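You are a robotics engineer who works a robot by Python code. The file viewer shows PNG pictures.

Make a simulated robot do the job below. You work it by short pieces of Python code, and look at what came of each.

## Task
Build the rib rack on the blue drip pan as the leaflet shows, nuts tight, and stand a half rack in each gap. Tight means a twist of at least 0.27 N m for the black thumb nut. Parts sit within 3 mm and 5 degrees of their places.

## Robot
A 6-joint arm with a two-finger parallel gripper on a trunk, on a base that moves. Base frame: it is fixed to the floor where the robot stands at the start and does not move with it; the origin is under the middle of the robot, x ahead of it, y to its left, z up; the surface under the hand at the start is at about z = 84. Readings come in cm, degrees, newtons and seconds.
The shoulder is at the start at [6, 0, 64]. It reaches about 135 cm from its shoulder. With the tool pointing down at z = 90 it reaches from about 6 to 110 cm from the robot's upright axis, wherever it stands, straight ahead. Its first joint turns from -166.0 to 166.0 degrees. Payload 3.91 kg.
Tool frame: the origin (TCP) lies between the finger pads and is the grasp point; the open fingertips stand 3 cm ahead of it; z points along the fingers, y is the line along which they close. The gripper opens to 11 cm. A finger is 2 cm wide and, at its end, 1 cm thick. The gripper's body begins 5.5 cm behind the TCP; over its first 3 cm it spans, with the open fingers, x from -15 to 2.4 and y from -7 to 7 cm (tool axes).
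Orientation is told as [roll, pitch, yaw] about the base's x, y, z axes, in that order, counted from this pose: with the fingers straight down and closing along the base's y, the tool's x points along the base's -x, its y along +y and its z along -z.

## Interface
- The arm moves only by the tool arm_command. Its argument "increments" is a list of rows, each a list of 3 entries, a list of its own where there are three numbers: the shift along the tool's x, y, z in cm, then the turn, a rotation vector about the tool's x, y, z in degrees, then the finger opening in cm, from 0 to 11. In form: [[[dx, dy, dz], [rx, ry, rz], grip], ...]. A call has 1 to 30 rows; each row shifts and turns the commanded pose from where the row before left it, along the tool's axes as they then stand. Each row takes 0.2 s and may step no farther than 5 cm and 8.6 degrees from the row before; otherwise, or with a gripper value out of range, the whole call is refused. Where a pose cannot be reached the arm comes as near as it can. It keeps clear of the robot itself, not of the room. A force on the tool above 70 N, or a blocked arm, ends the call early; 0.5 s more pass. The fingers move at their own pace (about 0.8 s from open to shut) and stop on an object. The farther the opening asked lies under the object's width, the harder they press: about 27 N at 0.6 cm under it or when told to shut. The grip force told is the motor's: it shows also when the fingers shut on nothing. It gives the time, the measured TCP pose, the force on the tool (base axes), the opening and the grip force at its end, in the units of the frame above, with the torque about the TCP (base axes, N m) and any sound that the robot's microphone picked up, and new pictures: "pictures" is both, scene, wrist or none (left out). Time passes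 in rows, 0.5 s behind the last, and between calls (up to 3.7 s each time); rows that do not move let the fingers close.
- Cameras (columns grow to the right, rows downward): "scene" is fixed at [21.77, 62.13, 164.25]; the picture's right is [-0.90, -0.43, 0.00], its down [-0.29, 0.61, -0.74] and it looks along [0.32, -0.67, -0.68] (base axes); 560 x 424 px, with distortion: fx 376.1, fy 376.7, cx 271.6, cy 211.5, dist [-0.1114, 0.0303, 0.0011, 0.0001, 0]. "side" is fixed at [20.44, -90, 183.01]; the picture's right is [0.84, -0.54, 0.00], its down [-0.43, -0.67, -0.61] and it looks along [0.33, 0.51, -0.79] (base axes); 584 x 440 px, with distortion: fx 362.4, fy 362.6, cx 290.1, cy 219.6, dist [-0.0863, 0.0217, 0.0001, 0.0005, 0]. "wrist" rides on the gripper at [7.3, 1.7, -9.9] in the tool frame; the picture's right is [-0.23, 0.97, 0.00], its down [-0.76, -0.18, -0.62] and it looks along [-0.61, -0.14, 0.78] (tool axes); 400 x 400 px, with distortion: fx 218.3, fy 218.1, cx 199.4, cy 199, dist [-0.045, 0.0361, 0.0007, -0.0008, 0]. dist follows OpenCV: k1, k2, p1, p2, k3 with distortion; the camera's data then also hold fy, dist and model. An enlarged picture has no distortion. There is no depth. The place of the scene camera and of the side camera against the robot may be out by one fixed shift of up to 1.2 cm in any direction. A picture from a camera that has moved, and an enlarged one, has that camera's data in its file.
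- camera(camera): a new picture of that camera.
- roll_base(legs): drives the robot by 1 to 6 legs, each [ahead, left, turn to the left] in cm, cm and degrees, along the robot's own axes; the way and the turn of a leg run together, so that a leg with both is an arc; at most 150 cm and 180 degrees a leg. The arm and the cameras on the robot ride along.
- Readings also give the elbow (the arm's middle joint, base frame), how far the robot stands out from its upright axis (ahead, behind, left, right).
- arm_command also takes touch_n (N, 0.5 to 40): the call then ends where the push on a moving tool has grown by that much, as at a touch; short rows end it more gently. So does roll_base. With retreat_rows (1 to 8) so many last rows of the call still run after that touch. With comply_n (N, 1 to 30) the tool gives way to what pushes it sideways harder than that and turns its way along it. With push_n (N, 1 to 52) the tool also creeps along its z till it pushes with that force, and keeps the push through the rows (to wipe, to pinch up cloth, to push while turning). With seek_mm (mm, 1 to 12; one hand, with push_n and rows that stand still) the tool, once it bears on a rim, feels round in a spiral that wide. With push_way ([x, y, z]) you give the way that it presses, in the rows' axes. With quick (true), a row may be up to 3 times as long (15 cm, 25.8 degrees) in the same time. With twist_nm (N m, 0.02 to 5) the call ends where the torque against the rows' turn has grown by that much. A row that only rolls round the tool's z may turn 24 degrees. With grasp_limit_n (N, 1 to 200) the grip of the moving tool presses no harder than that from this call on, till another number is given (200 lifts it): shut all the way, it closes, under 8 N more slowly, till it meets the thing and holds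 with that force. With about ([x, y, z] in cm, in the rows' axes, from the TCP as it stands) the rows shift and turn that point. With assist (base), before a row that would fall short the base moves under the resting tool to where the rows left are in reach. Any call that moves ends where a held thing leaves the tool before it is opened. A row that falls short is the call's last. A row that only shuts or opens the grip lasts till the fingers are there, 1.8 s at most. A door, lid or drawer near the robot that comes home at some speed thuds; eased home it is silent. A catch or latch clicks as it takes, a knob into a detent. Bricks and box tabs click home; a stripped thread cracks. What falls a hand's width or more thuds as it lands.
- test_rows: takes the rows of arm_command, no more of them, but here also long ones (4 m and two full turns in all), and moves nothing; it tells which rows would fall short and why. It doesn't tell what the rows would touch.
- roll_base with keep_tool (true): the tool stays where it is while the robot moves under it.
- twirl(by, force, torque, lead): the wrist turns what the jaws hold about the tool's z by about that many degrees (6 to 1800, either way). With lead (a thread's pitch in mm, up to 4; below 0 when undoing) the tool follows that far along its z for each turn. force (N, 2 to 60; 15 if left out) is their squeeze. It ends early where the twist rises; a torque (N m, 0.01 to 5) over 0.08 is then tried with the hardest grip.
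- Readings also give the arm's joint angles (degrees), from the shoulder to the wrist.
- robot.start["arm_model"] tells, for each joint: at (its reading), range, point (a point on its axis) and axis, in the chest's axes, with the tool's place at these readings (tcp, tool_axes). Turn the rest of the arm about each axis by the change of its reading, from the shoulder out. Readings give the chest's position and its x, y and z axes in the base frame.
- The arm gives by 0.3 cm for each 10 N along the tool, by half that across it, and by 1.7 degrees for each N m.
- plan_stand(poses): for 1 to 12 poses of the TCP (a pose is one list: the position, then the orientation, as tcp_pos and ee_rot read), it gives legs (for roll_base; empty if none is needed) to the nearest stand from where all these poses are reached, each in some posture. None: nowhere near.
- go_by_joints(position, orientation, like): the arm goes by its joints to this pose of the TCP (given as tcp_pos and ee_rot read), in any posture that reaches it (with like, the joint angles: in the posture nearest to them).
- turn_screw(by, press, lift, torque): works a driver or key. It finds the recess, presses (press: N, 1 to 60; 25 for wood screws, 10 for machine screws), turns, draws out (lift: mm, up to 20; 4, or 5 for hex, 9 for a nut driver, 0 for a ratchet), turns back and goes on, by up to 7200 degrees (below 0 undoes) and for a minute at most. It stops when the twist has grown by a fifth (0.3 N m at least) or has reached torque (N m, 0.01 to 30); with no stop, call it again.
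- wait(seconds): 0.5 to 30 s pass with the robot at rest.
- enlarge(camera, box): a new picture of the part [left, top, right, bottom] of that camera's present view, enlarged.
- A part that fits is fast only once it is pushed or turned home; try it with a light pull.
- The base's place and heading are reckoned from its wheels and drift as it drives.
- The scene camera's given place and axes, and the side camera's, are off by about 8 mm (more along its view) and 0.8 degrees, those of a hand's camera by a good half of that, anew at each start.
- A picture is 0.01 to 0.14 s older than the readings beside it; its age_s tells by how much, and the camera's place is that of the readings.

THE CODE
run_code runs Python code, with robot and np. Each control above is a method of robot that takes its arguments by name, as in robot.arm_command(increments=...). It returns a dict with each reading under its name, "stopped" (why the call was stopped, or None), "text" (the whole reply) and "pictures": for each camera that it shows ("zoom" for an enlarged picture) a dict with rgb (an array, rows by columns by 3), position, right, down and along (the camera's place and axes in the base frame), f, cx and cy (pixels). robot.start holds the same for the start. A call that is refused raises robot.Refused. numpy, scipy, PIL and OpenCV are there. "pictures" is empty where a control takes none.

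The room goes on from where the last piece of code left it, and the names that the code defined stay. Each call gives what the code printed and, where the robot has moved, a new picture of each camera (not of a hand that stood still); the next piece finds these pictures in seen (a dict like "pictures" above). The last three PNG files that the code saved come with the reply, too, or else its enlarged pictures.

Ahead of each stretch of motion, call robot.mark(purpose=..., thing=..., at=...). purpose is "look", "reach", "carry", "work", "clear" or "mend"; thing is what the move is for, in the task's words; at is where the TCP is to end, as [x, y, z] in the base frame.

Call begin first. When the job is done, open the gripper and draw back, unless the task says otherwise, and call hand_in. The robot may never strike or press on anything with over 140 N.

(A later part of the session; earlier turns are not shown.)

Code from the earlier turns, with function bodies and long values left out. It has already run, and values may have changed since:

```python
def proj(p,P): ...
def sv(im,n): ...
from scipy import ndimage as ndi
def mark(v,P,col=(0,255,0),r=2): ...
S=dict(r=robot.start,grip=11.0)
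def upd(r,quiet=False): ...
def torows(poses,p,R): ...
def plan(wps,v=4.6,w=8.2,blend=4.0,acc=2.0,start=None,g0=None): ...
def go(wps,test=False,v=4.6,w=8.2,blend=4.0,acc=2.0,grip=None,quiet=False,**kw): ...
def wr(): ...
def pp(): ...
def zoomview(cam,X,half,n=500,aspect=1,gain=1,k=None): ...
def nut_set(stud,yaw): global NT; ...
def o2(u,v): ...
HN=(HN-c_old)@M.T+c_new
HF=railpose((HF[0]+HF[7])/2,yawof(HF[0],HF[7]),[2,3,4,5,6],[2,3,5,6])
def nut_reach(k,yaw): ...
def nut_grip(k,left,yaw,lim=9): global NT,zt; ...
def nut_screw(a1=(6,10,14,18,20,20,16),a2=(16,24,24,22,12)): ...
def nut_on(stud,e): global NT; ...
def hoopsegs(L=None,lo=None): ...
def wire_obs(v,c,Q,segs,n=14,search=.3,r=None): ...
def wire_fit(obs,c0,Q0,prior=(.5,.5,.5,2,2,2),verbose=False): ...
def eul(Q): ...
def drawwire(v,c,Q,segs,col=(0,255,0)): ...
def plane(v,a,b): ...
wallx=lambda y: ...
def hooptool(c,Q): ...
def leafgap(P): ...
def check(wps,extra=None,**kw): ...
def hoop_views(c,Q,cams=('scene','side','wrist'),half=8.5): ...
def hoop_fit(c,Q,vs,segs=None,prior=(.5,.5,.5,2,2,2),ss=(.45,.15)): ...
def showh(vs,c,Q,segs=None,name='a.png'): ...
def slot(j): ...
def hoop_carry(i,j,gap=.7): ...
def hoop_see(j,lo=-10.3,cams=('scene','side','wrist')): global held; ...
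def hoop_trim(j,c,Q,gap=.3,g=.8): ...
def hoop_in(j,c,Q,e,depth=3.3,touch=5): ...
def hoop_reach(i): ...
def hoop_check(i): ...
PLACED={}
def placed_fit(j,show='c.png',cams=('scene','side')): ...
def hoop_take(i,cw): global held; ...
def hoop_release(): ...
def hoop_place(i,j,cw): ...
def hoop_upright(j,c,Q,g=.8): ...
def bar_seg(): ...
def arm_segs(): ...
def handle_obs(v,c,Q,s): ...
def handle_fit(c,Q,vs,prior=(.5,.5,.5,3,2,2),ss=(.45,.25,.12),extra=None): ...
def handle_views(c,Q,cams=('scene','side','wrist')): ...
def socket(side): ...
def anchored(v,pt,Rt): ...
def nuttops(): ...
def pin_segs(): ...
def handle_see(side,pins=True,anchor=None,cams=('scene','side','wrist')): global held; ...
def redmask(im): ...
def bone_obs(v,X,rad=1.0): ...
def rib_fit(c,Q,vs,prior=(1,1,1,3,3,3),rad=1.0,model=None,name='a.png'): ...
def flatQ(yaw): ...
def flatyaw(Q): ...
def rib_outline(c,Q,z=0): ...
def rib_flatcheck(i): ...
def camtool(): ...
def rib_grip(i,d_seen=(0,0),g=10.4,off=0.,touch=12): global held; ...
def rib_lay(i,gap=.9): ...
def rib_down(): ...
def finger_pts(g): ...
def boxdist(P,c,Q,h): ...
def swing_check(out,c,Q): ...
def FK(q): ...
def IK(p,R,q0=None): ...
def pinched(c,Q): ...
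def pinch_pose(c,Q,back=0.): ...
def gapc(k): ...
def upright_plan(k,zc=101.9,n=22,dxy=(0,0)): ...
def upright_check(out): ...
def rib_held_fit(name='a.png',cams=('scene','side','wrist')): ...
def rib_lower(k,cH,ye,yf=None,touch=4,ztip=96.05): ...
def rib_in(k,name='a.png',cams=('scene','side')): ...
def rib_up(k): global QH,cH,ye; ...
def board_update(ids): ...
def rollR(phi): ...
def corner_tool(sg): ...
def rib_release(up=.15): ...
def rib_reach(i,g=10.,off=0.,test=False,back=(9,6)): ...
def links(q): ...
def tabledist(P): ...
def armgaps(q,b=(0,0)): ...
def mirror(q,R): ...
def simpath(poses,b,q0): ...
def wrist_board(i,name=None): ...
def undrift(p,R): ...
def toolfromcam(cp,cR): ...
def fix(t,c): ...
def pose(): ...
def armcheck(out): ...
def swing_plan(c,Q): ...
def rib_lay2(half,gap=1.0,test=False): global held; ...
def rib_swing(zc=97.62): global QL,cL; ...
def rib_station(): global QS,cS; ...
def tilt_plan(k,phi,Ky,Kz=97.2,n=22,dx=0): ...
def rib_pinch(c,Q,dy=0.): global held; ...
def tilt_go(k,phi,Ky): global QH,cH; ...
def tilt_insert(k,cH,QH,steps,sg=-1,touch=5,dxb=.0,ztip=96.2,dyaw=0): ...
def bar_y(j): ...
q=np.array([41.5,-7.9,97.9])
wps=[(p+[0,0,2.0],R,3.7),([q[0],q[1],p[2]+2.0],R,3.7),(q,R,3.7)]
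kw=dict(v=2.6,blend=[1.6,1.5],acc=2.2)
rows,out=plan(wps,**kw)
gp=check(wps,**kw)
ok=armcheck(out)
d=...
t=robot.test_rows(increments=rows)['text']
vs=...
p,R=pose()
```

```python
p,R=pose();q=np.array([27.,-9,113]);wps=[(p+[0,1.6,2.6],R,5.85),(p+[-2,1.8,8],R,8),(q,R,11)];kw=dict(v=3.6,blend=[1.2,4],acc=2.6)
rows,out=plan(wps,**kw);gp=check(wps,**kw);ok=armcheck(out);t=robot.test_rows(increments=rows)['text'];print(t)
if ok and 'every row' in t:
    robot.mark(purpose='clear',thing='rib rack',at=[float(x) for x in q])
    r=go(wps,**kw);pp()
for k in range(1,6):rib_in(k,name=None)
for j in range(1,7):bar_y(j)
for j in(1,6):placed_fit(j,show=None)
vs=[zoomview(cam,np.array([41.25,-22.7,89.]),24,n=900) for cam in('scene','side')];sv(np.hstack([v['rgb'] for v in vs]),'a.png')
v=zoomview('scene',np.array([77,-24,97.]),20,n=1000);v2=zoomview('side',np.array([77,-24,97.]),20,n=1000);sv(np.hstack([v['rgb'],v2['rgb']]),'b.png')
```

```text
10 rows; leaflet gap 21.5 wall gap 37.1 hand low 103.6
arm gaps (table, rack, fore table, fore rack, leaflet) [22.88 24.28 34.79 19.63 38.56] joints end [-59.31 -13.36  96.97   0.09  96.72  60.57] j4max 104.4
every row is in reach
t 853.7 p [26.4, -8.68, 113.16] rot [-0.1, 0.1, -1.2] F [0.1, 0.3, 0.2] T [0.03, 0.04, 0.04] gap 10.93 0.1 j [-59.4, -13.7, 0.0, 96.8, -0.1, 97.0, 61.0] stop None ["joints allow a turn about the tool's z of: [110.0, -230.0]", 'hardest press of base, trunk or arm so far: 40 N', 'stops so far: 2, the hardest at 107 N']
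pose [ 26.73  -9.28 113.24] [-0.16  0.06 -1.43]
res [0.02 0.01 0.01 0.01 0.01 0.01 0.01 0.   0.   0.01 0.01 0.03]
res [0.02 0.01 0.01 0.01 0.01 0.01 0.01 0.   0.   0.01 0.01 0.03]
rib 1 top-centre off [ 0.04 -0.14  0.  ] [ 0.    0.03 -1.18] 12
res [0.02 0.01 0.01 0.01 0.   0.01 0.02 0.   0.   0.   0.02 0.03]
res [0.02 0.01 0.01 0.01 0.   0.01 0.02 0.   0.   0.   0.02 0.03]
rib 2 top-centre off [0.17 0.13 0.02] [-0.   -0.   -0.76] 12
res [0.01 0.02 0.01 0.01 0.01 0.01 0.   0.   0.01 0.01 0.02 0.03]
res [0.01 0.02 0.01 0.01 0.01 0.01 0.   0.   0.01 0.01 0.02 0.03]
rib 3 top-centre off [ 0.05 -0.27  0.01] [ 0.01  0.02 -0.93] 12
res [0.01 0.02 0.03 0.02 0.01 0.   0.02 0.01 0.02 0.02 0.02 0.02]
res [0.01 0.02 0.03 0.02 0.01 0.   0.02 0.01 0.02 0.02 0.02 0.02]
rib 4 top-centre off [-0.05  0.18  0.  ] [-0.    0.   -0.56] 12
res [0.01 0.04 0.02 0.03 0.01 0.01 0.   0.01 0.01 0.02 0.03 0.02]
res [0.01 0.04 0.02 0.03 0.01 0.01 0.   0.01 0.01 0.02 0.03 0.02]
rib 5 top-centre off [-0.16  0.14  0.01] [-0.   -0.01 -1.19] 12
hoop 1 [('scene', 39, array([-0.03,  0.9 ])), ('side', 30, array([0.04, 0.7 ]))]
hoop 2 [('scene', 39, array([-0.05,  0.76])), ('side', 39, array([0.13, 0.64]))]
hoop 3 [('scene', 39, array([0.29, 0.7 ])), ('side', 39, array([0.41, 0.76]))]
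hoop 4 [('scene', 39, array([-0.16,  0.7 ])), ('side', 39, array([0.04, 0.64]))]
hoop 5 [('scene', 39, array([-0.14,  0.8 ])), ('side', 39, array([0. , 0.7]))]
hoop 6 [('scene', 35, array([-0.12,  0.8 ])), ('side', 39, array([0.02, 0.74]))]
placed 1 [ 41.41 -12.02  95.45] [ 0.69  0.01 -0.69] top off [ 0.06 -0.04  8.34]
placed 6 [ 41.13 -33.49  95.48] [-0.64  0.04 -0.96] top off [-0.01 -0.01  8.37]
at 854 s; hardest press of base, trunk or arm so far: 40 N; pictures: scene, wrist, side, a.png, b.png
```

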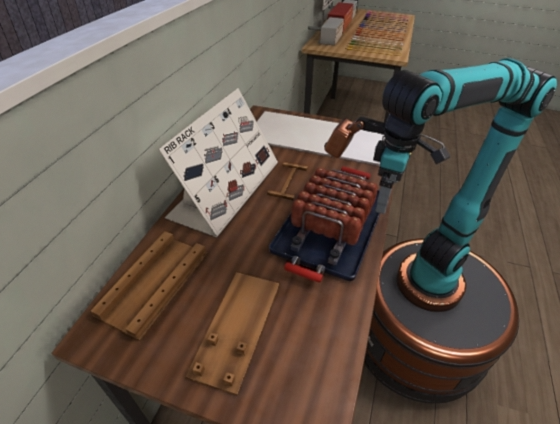

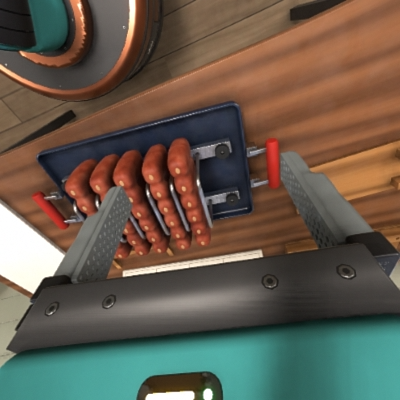

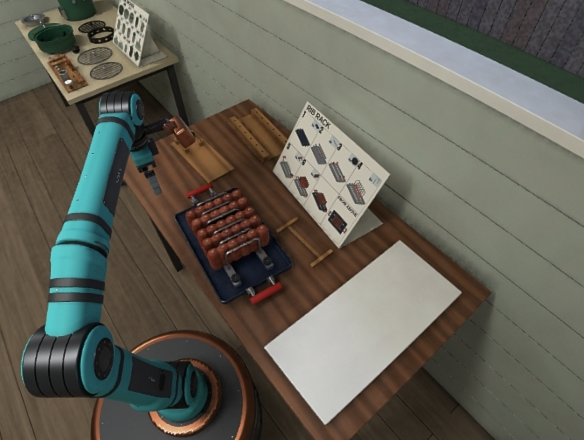

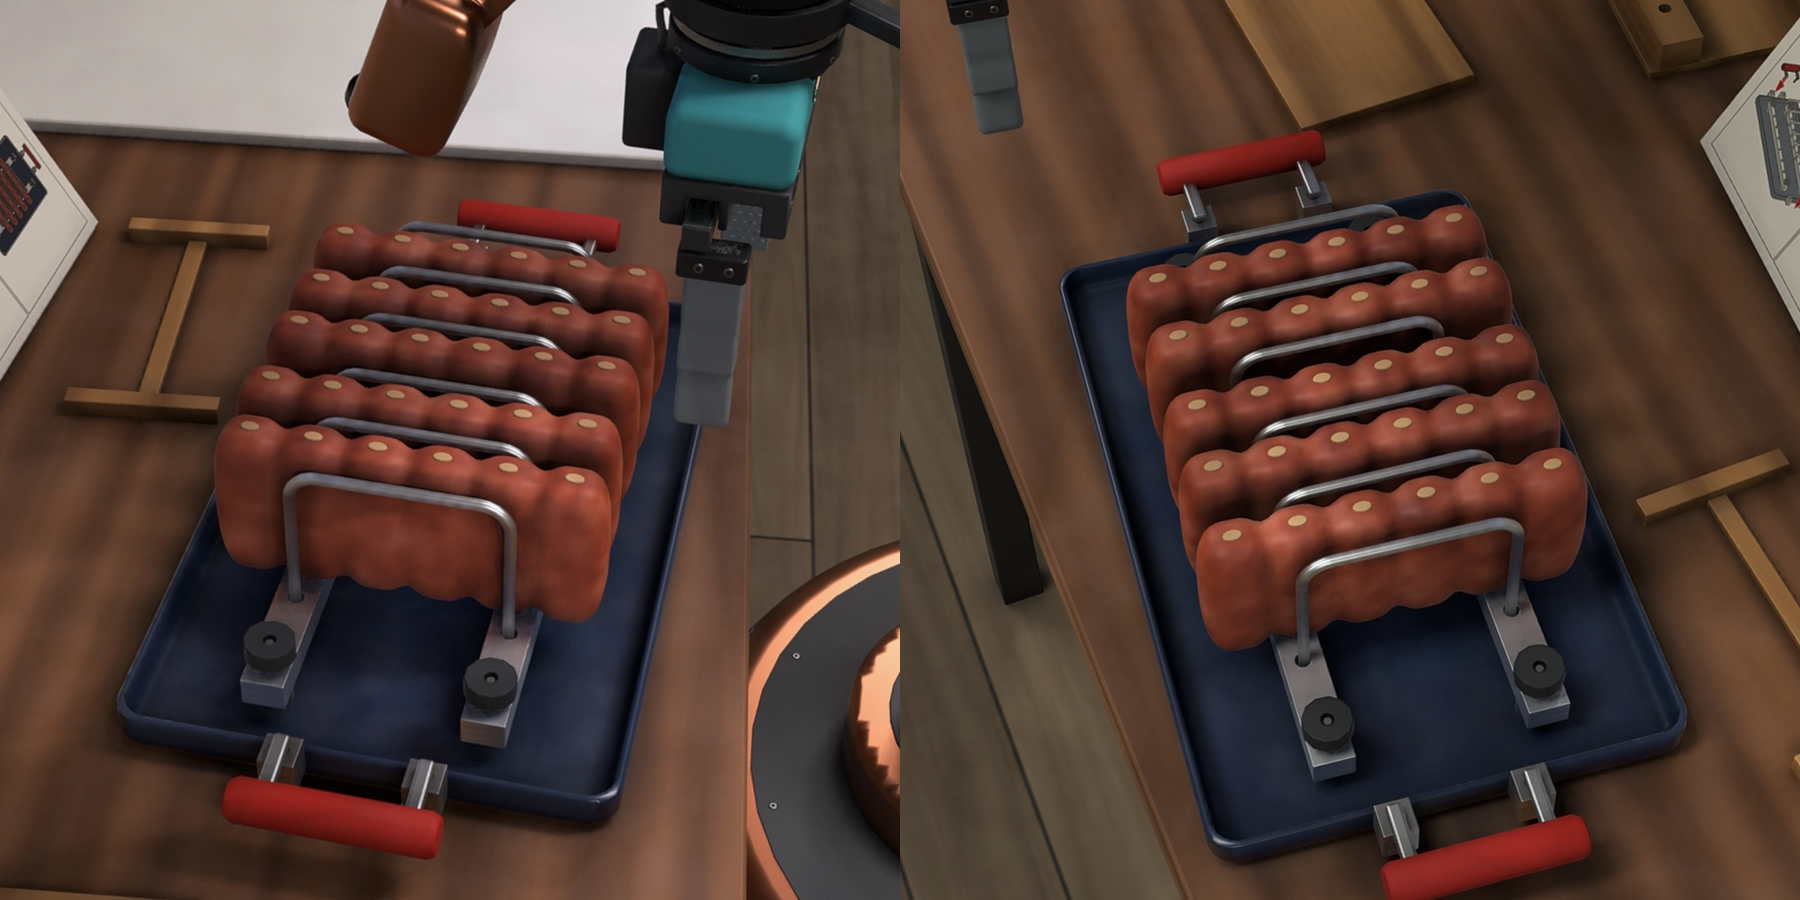

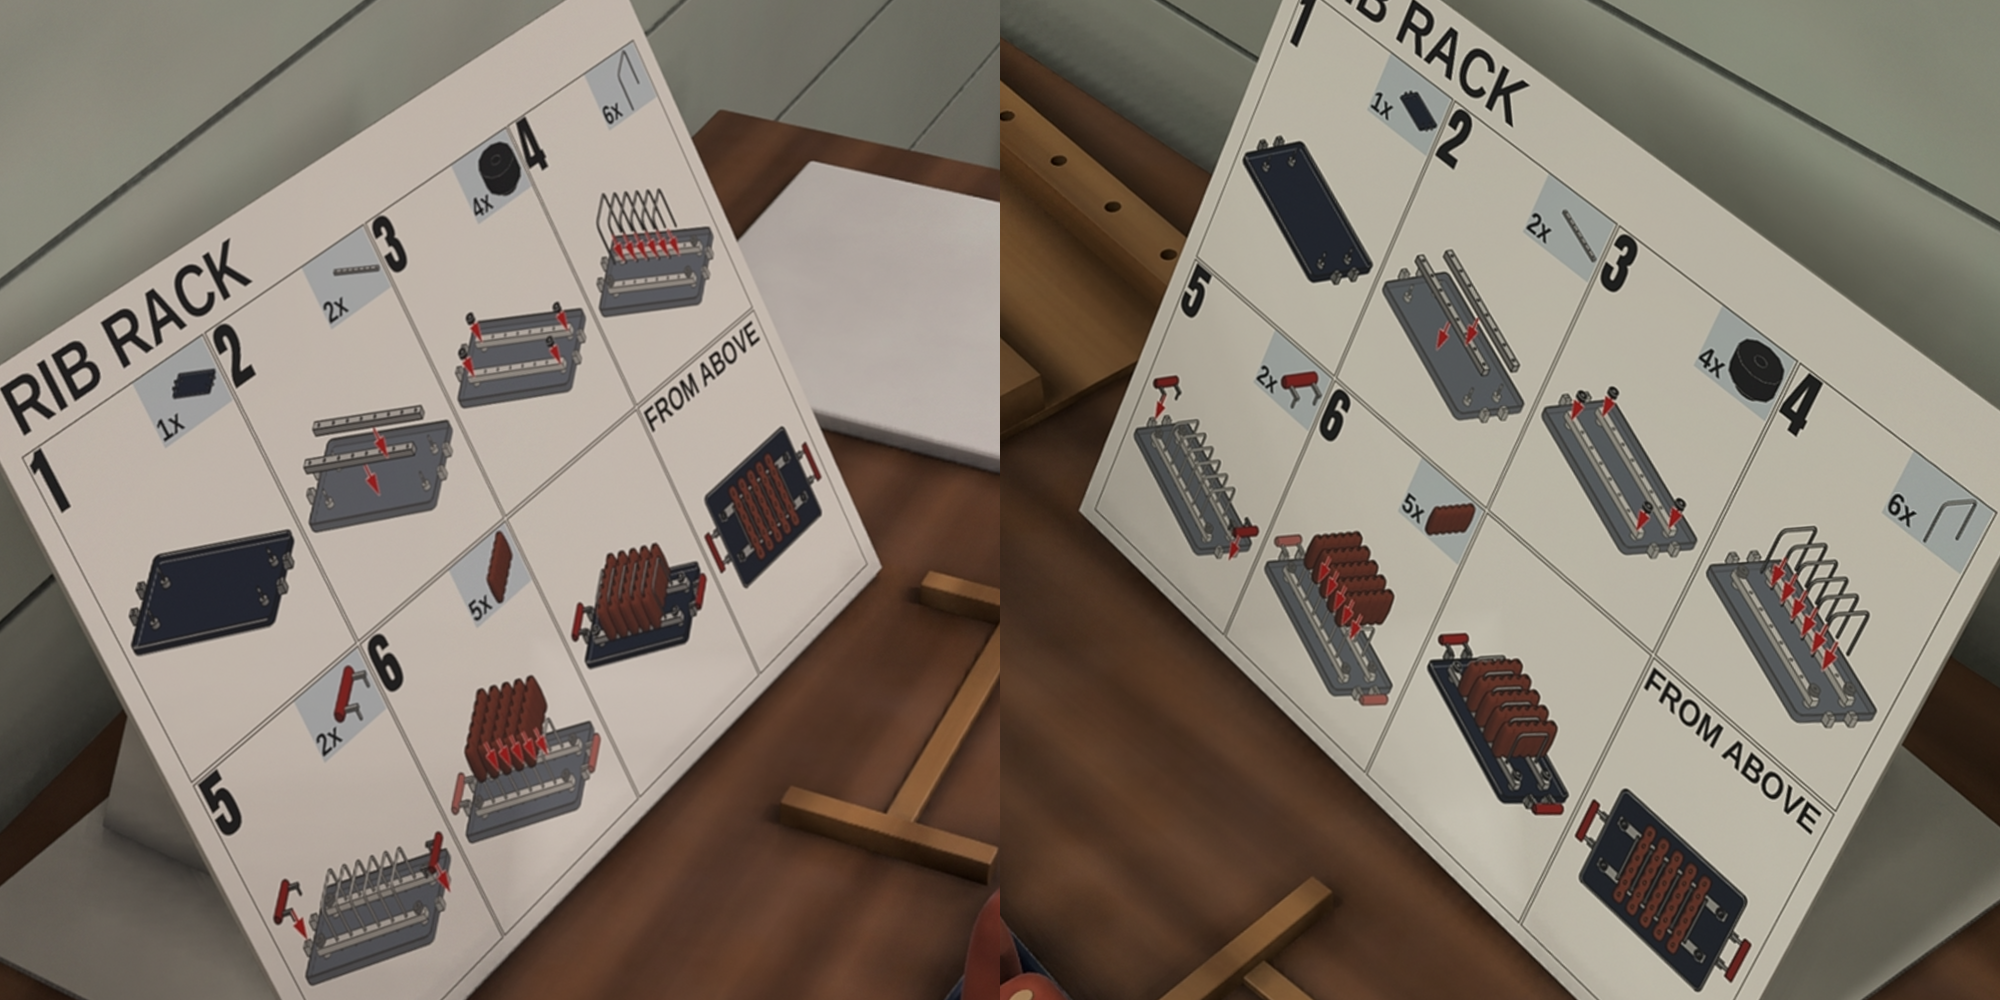

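```python
p,R=pose();q=np.array([41.35,-20.72,99.6]);g=4.6
wps=[(q+[-1.5,1.2,6],R,g),(q,R,g)];kw=dict(v=3.4,blend=4,acc=3)
rows,out=plan(wps,**kw);gp=check(wps,**kw);ok=armcheck(out);t=robot.test_rows(increments=rows)['text'];print(t)
if ok and 'every row' in t and min(gp[:2])>5:
    robot.mark(purpose='mend',thing='leaning third hoop',at=[float(q[0]),float(q[1]),99.1])
    r=go(wps,**kw);pp();a,A=camtool();print('cam tool',a)
    gg=S['r']['finger_gap']/2;tip=[a+A@[x,s*y,3] for s in(1,-1) for y in(gg,gg+1) for x in(-1,1)]
    vs=[zoomview(cam,a+[0,0,-3],6,n=620) for cam in('scene','side','wrist')]
    for v in vs:mark(v,tip,(0,255,0),2)
    sv(np.hstack([v['rgb'] for v in vs]),'a.png')
    for k in(2,3):rib_in(k,name=None,cams=('wrist',))
```

```text
11 rows; leaflet gap 22.5 wall gap 38.9 hand low 105.1
arm gaps (table, rack, fore table, fore rack, leaflet) [23.88 26.03 36.25 20.7  39.15] joints end [-35.7  -13.33 111.03  -0.01  82.49  37.12] j4max 111.0
every row is in reach
t 856.3 p [41.16, -19.97, 99.47] rot [-0.1, 0.1, -1.0] F [-0.9, 0.1, -0.8] T [-0.01, 0.03, 0.02] gap 4.58 0.1 j [-35.5, -13.3, 0.0, 111.0, 0.0, 82.4, 37.0] stop None ["joints allow a turn about the tool's z of: [130.0, -210.0]", 'hardest press of base, trunk or arm so far: 40 N', 'stops so far: 2, the hardest at 107 N']
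pose [ 41.43 -20.64  99.44] [-0.07  0.19 -1.28]
cam tool [ 41.44 -20.62  99.42]
res [0.   0.01 0.02 0.06 0.01 0.03]
res [0.   0.01 0.02 0.06 0.01 0.03]
rib 2 top-centre off [ 0.3   0.1  -0.08] [-0.   -0.05 -1.08] 6
res [0.   0.   0.01 0.02 0.01 0.  ]
res [0.   0.   0.01 0.02 0.01 0.  ]
rib 3 top-centre off [ 0.16 -0.26 -0.07] [ 0.    0.02 -1.11] 6
at 856 s; hardest press of base, trunk or arm so far: 40 N; pictures: scene, wrist, side, a.png
```

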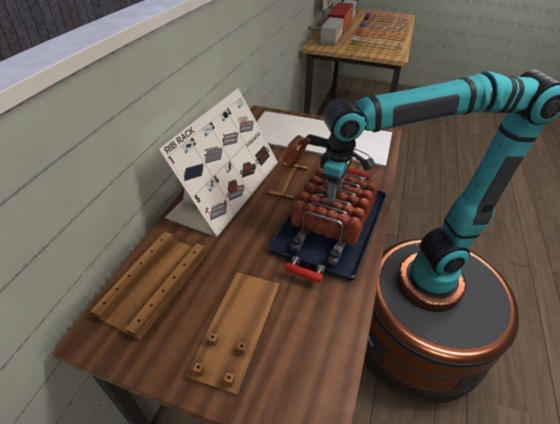

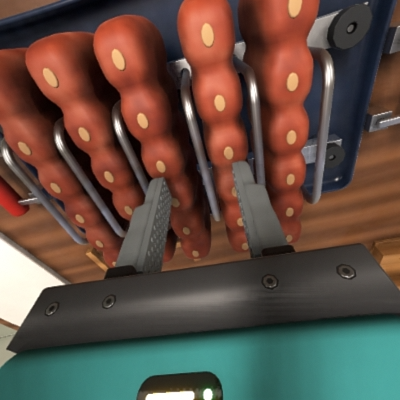

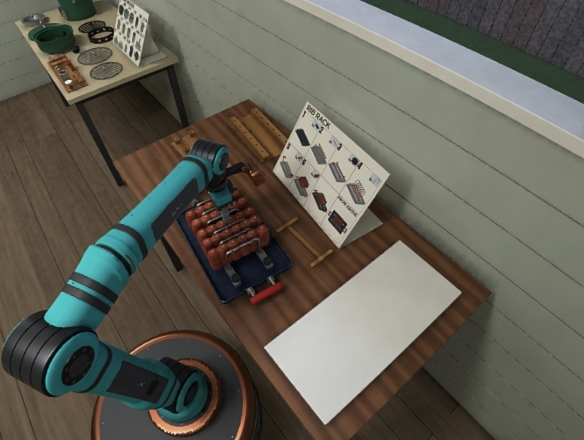

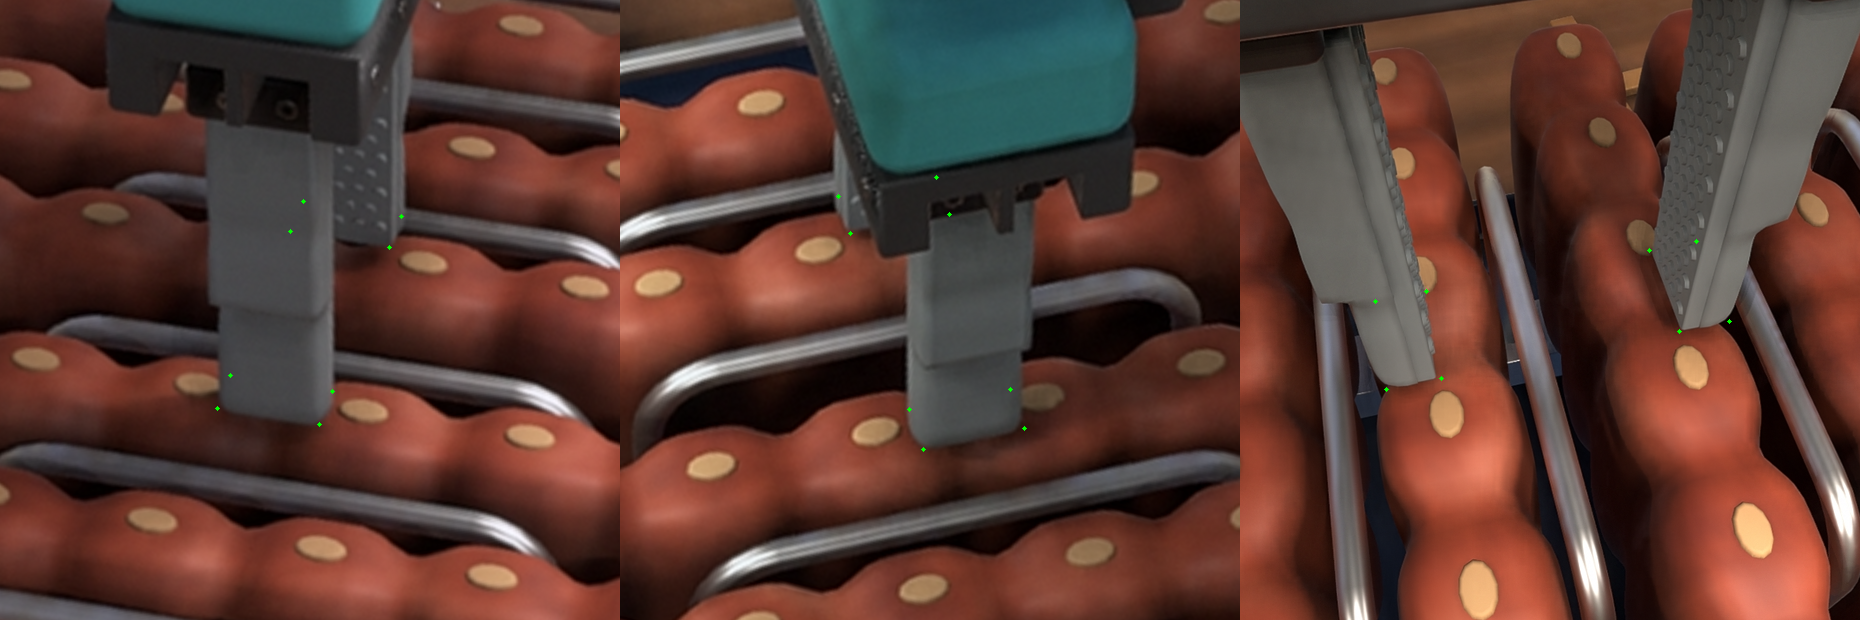

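```python
z=[0,0,0];r=upd(robot.arm_command(increments=[[z,z,4.6]]*7+[[z,z,4.27]]*2+[[z,z,3.95]]*2,push_n=8));S['grip']=3.95;pp()
for j in(2,3,4):bar_y(j)
for k in(2,3):rib_in(k,name='a.png' if k==2 else None)
```

```text
t 858.7 p [41.35, -19.87, 99.31] rot [0.2, 0.0, -1.0] F [-0.3, 0.1, 9.6] T [0.01, 0.0, 0.01] gap 3.99 1.2 j [-35.5, -13.3, 0.0, 111.2, 0.0, 82.1, 37.0] stop None ['mean force: [-0.17, 0.34, 7.3]', "joints allow a turn about the tool's z of: [130.0, -210.0]", 'hardest press of base, trunk or arm so far: 40 N', 'stops so far: 2, the hardest at 107 N']
pose [ 41.51 -20.69  99.29] [ 0.16  0.12 -1.27]
hoop 2 [('scene', 39, array([-0.03,  0.76])), ('side', 16, array([0.08, 0.72]))]
hoop 3 [('scene', 23, array([-0.04,  0.72])), ('side', 23, array([0.1, 0.7]))]
hoop 4 [('scene', 18, array([-0.12,  0.72])), ('side', 39, array([0.06, 0.64]))]
res [0.01 0.01 0.   0.03 0.01 0.01 0.02 0.02 0.01 0.02 0.03]
res [0.01 0.01 0.   0.03 0.01 0.01 0.02 0.02 0.01 0.02 0.03]
rib 2 top-centre off [ 0.18 -0.19  0.03] [ 0.    0.01 -0.76] 11
res [0.01 0.01 0.01 0.02 0.   0.   0.01 0.02 0.04 0.02 0.03]
res [0.01 0.01 0.01 0.02 0.   0.   0.01 0.02 0.04 0.02 0.03]
rib 3 top-centre off [0.07 0.02 0.02] [-0.    0.09 -0.9 ] 11
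at 859 s; hardest press of base, trunk or arm so far: 40 N; pictures: scene, wrist, side, a.png
```

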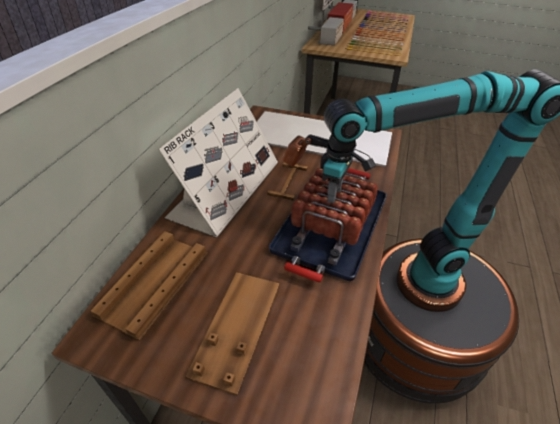

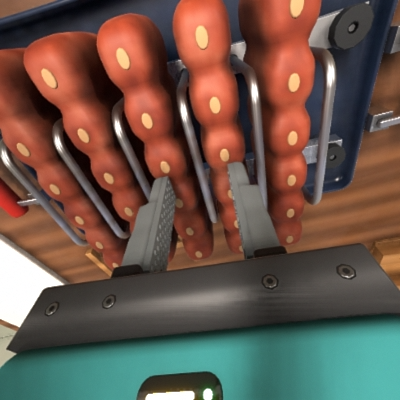

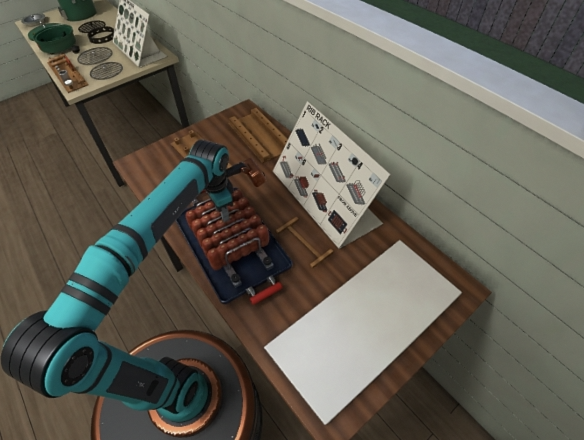

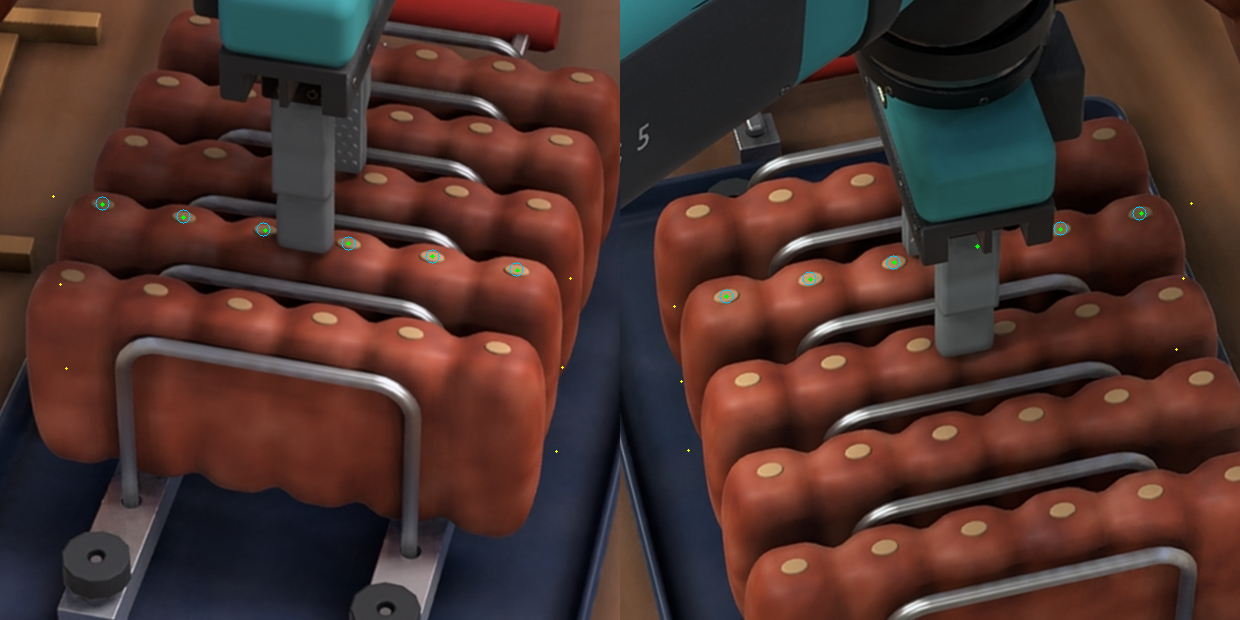

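```python
p,R=pose();q=np.array([29.,-17,113])
lift=[(p+[0,0,h],R,3.95) for h in(.1,.2,.32,.6,1.3)]
rows2,out2=plan([(p+[0,0,6],R,6),(q,R,11)],v=3.6,blend=4,acc=2.0,start=(lift[-1][0],R),g0=3.95)
out=lift+out2;rows=torows(out,p,R);ok=armcheck(out);t=robot.test_rows(increments=rows)['text'];print(t)
if ok and 'every row' in t:
    robot.mark(purpose='clear',thing='rib rack',at=[float(x) for x in q])
    r=upd(robot.arm_command(increments=rows));S['grip']=11;pp()
for k in range(1,6):rib_in(k,name=None)
for j in range(1,7):bar_y(j)
for j in(1,6):placed_fit(j,show=None)
vs=[zoomview(cam,np.array([41.25,-22.7,89.]),24,n=900) for cam in('scene','side')]
for v in vs:mark(v,[np.array([41.47,1.19,87.28]),np.array([40.96,-46.6,87.25])],(0,255,0),2)
sv(np.hstack([v['rgb'] for v in vs]),'a.png')
```

```text
arm gaps (table, rack, fore table, fore rack, leaflet) [24.12 26.66 36.04 20.49 38.96] joints end [-50.67 -18.61 101.07   0.29  97.51  51.97] j4max 111.2
every row is in reach
t 862.0 p [28.85, -16.49, 112.5] rot [0.3, -0.1, -1.2] F [-0.2, 0.2, 0.0] T [-0.03, 0.0, 0.0] gap 11.02 0.1 j [-50.5, -18.9, 0.0, 101.5, 0.0, 97.0, 52.1] stop None ["joints allow a turn about the tool's z of: [120.0, -220.0]", 'hardest press of base, trunk or arm so far: 40 N', 'stops so far: 2, the hardest at 107 N']
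pose [ 29.06 -17.12 112.47] [ 0.32 -0.08 -1.43]
res [0.01 0.02 0.01 0.01 0.   0.01 0.01 0.   0.   0.01 0.01 0.03]
res [0.01 0.02 0.01 0.01 0.   0.01 0.01 0.   0.   0.01 0.01 0.03]
rib 1 top-centre off [ 0.04 -0.14  0.  ] [ 0.    0.03 -1.16] 12
res [0.02 0.02 0.01 0.01 0.   0.01 0.02 0.01 0.01 0.01 0.02 0.02]
res [0.02 0.02 0.01 0.01 0.   0.01 0.02 0.01 0.01 0.01 0.02 0.02]
rib 2 top-centre off [0.17 0.13 0.01] [-0.   -0.01 -0.77] 12
res [0.02 0.04 0.01 0.   0.   0.01 0.01 0.   0.   0.01 0.02 0.03]
res [0.02 0.04 0.01 0.   0.   0.01 0.01 0.   0.   0.01 0.02 0.03]
rib 3 top-centre off [ 0.05 -0.27  0.01] [ 0.01  0.02 -0.93] 12
res [0.02 0.01 0.02 0.01 0.01 0.02 0.02 0.01 0.01 0.01 0.02 0.02]
res [0.02 0.01 0.02 0.01 0.01 0.02 0.02 0.01 0.01 0.01 0.02 0.02]
rib 4 top-centre off [-0.05  0.18  0.01] [-0.    0.02 -0.57] 12
res [0.03 0.02 0.01 0.02 0.   0.01 0.   0.   0.01 0.02 0.02 0.02]
res [0.03 0.02 0.01 0.02 0.   0.01 0.   0.   0.01 0.02 0.02 0.02]
rib 5 top-centre off [-0.17  0.14  0.01] [-0.   -0.   -1.18] 12
hoop 1 [('scene', 39, array([-0.03,  0.9 ])), ('side', 30, array([0.04, 0.69]))]
hoop 2 [('scene', 39, array([-0.05,  0.76])), ('side', 39, array([0.12, 0.62]))]
hoop 3 [('scene', 39, array([-0.02,  0.88])), ('side', 39, array([0.03, 0.74]))]
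hoop 4 [('scene', 39, array([-0.16,  0.72])), ('side', 39, array([0.05, 0.64]))]
hoop 5 [('scene', 39, array([-0.14,  0.76])), ('side', 39, array([0. , 0.7]))]
hoop 6 [('scene', 35, array([-0.12,  0.8 ])), ('side', 39, array([0.01, 0.74]))]
placed 1 [ 41.42 -12.03  95.45] [ 0.14 -0.03 -0.65] top off [ 0.07 -0.04  8.34]
placed 6 [ 41.13 -33.49  95.48] [-0.63  0.04 -0.98] top off [-0.01 -0.01  8.37]
at 862 s; hardest press of base, trunk or arm so far: 40 N; pictures: scene, wrist, side, a.png
```

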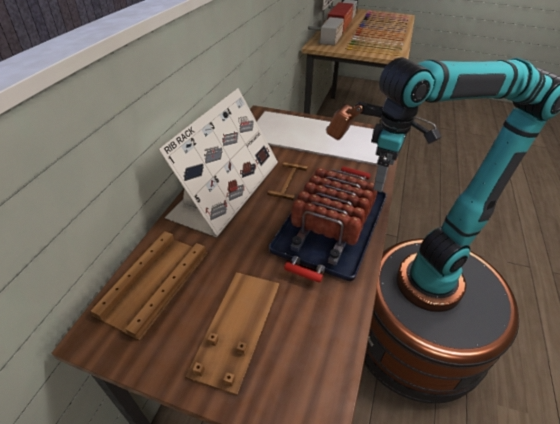

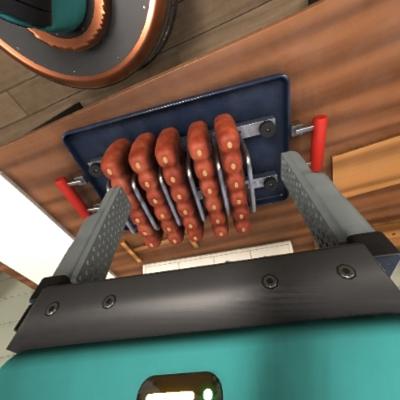

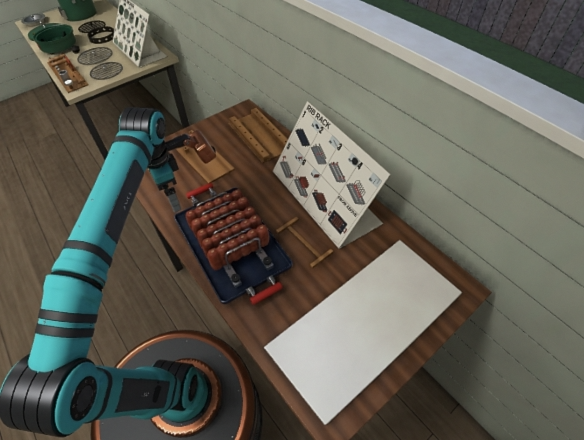

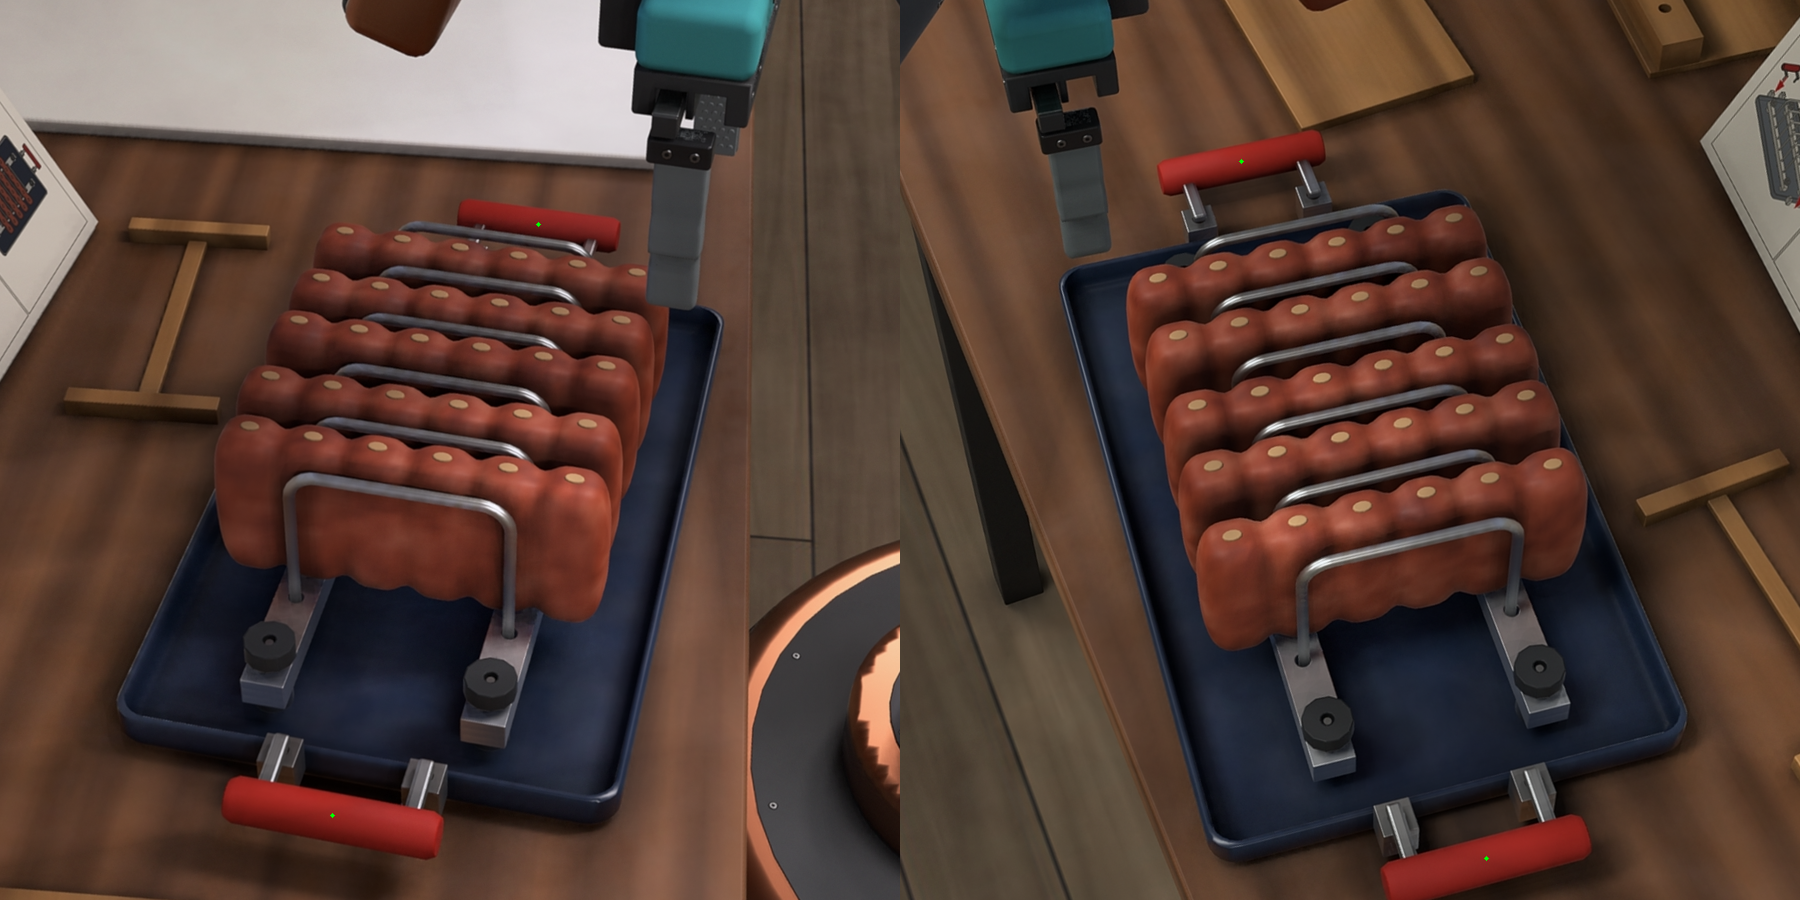

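Request:
hand_in()

```text
Handed in.
```

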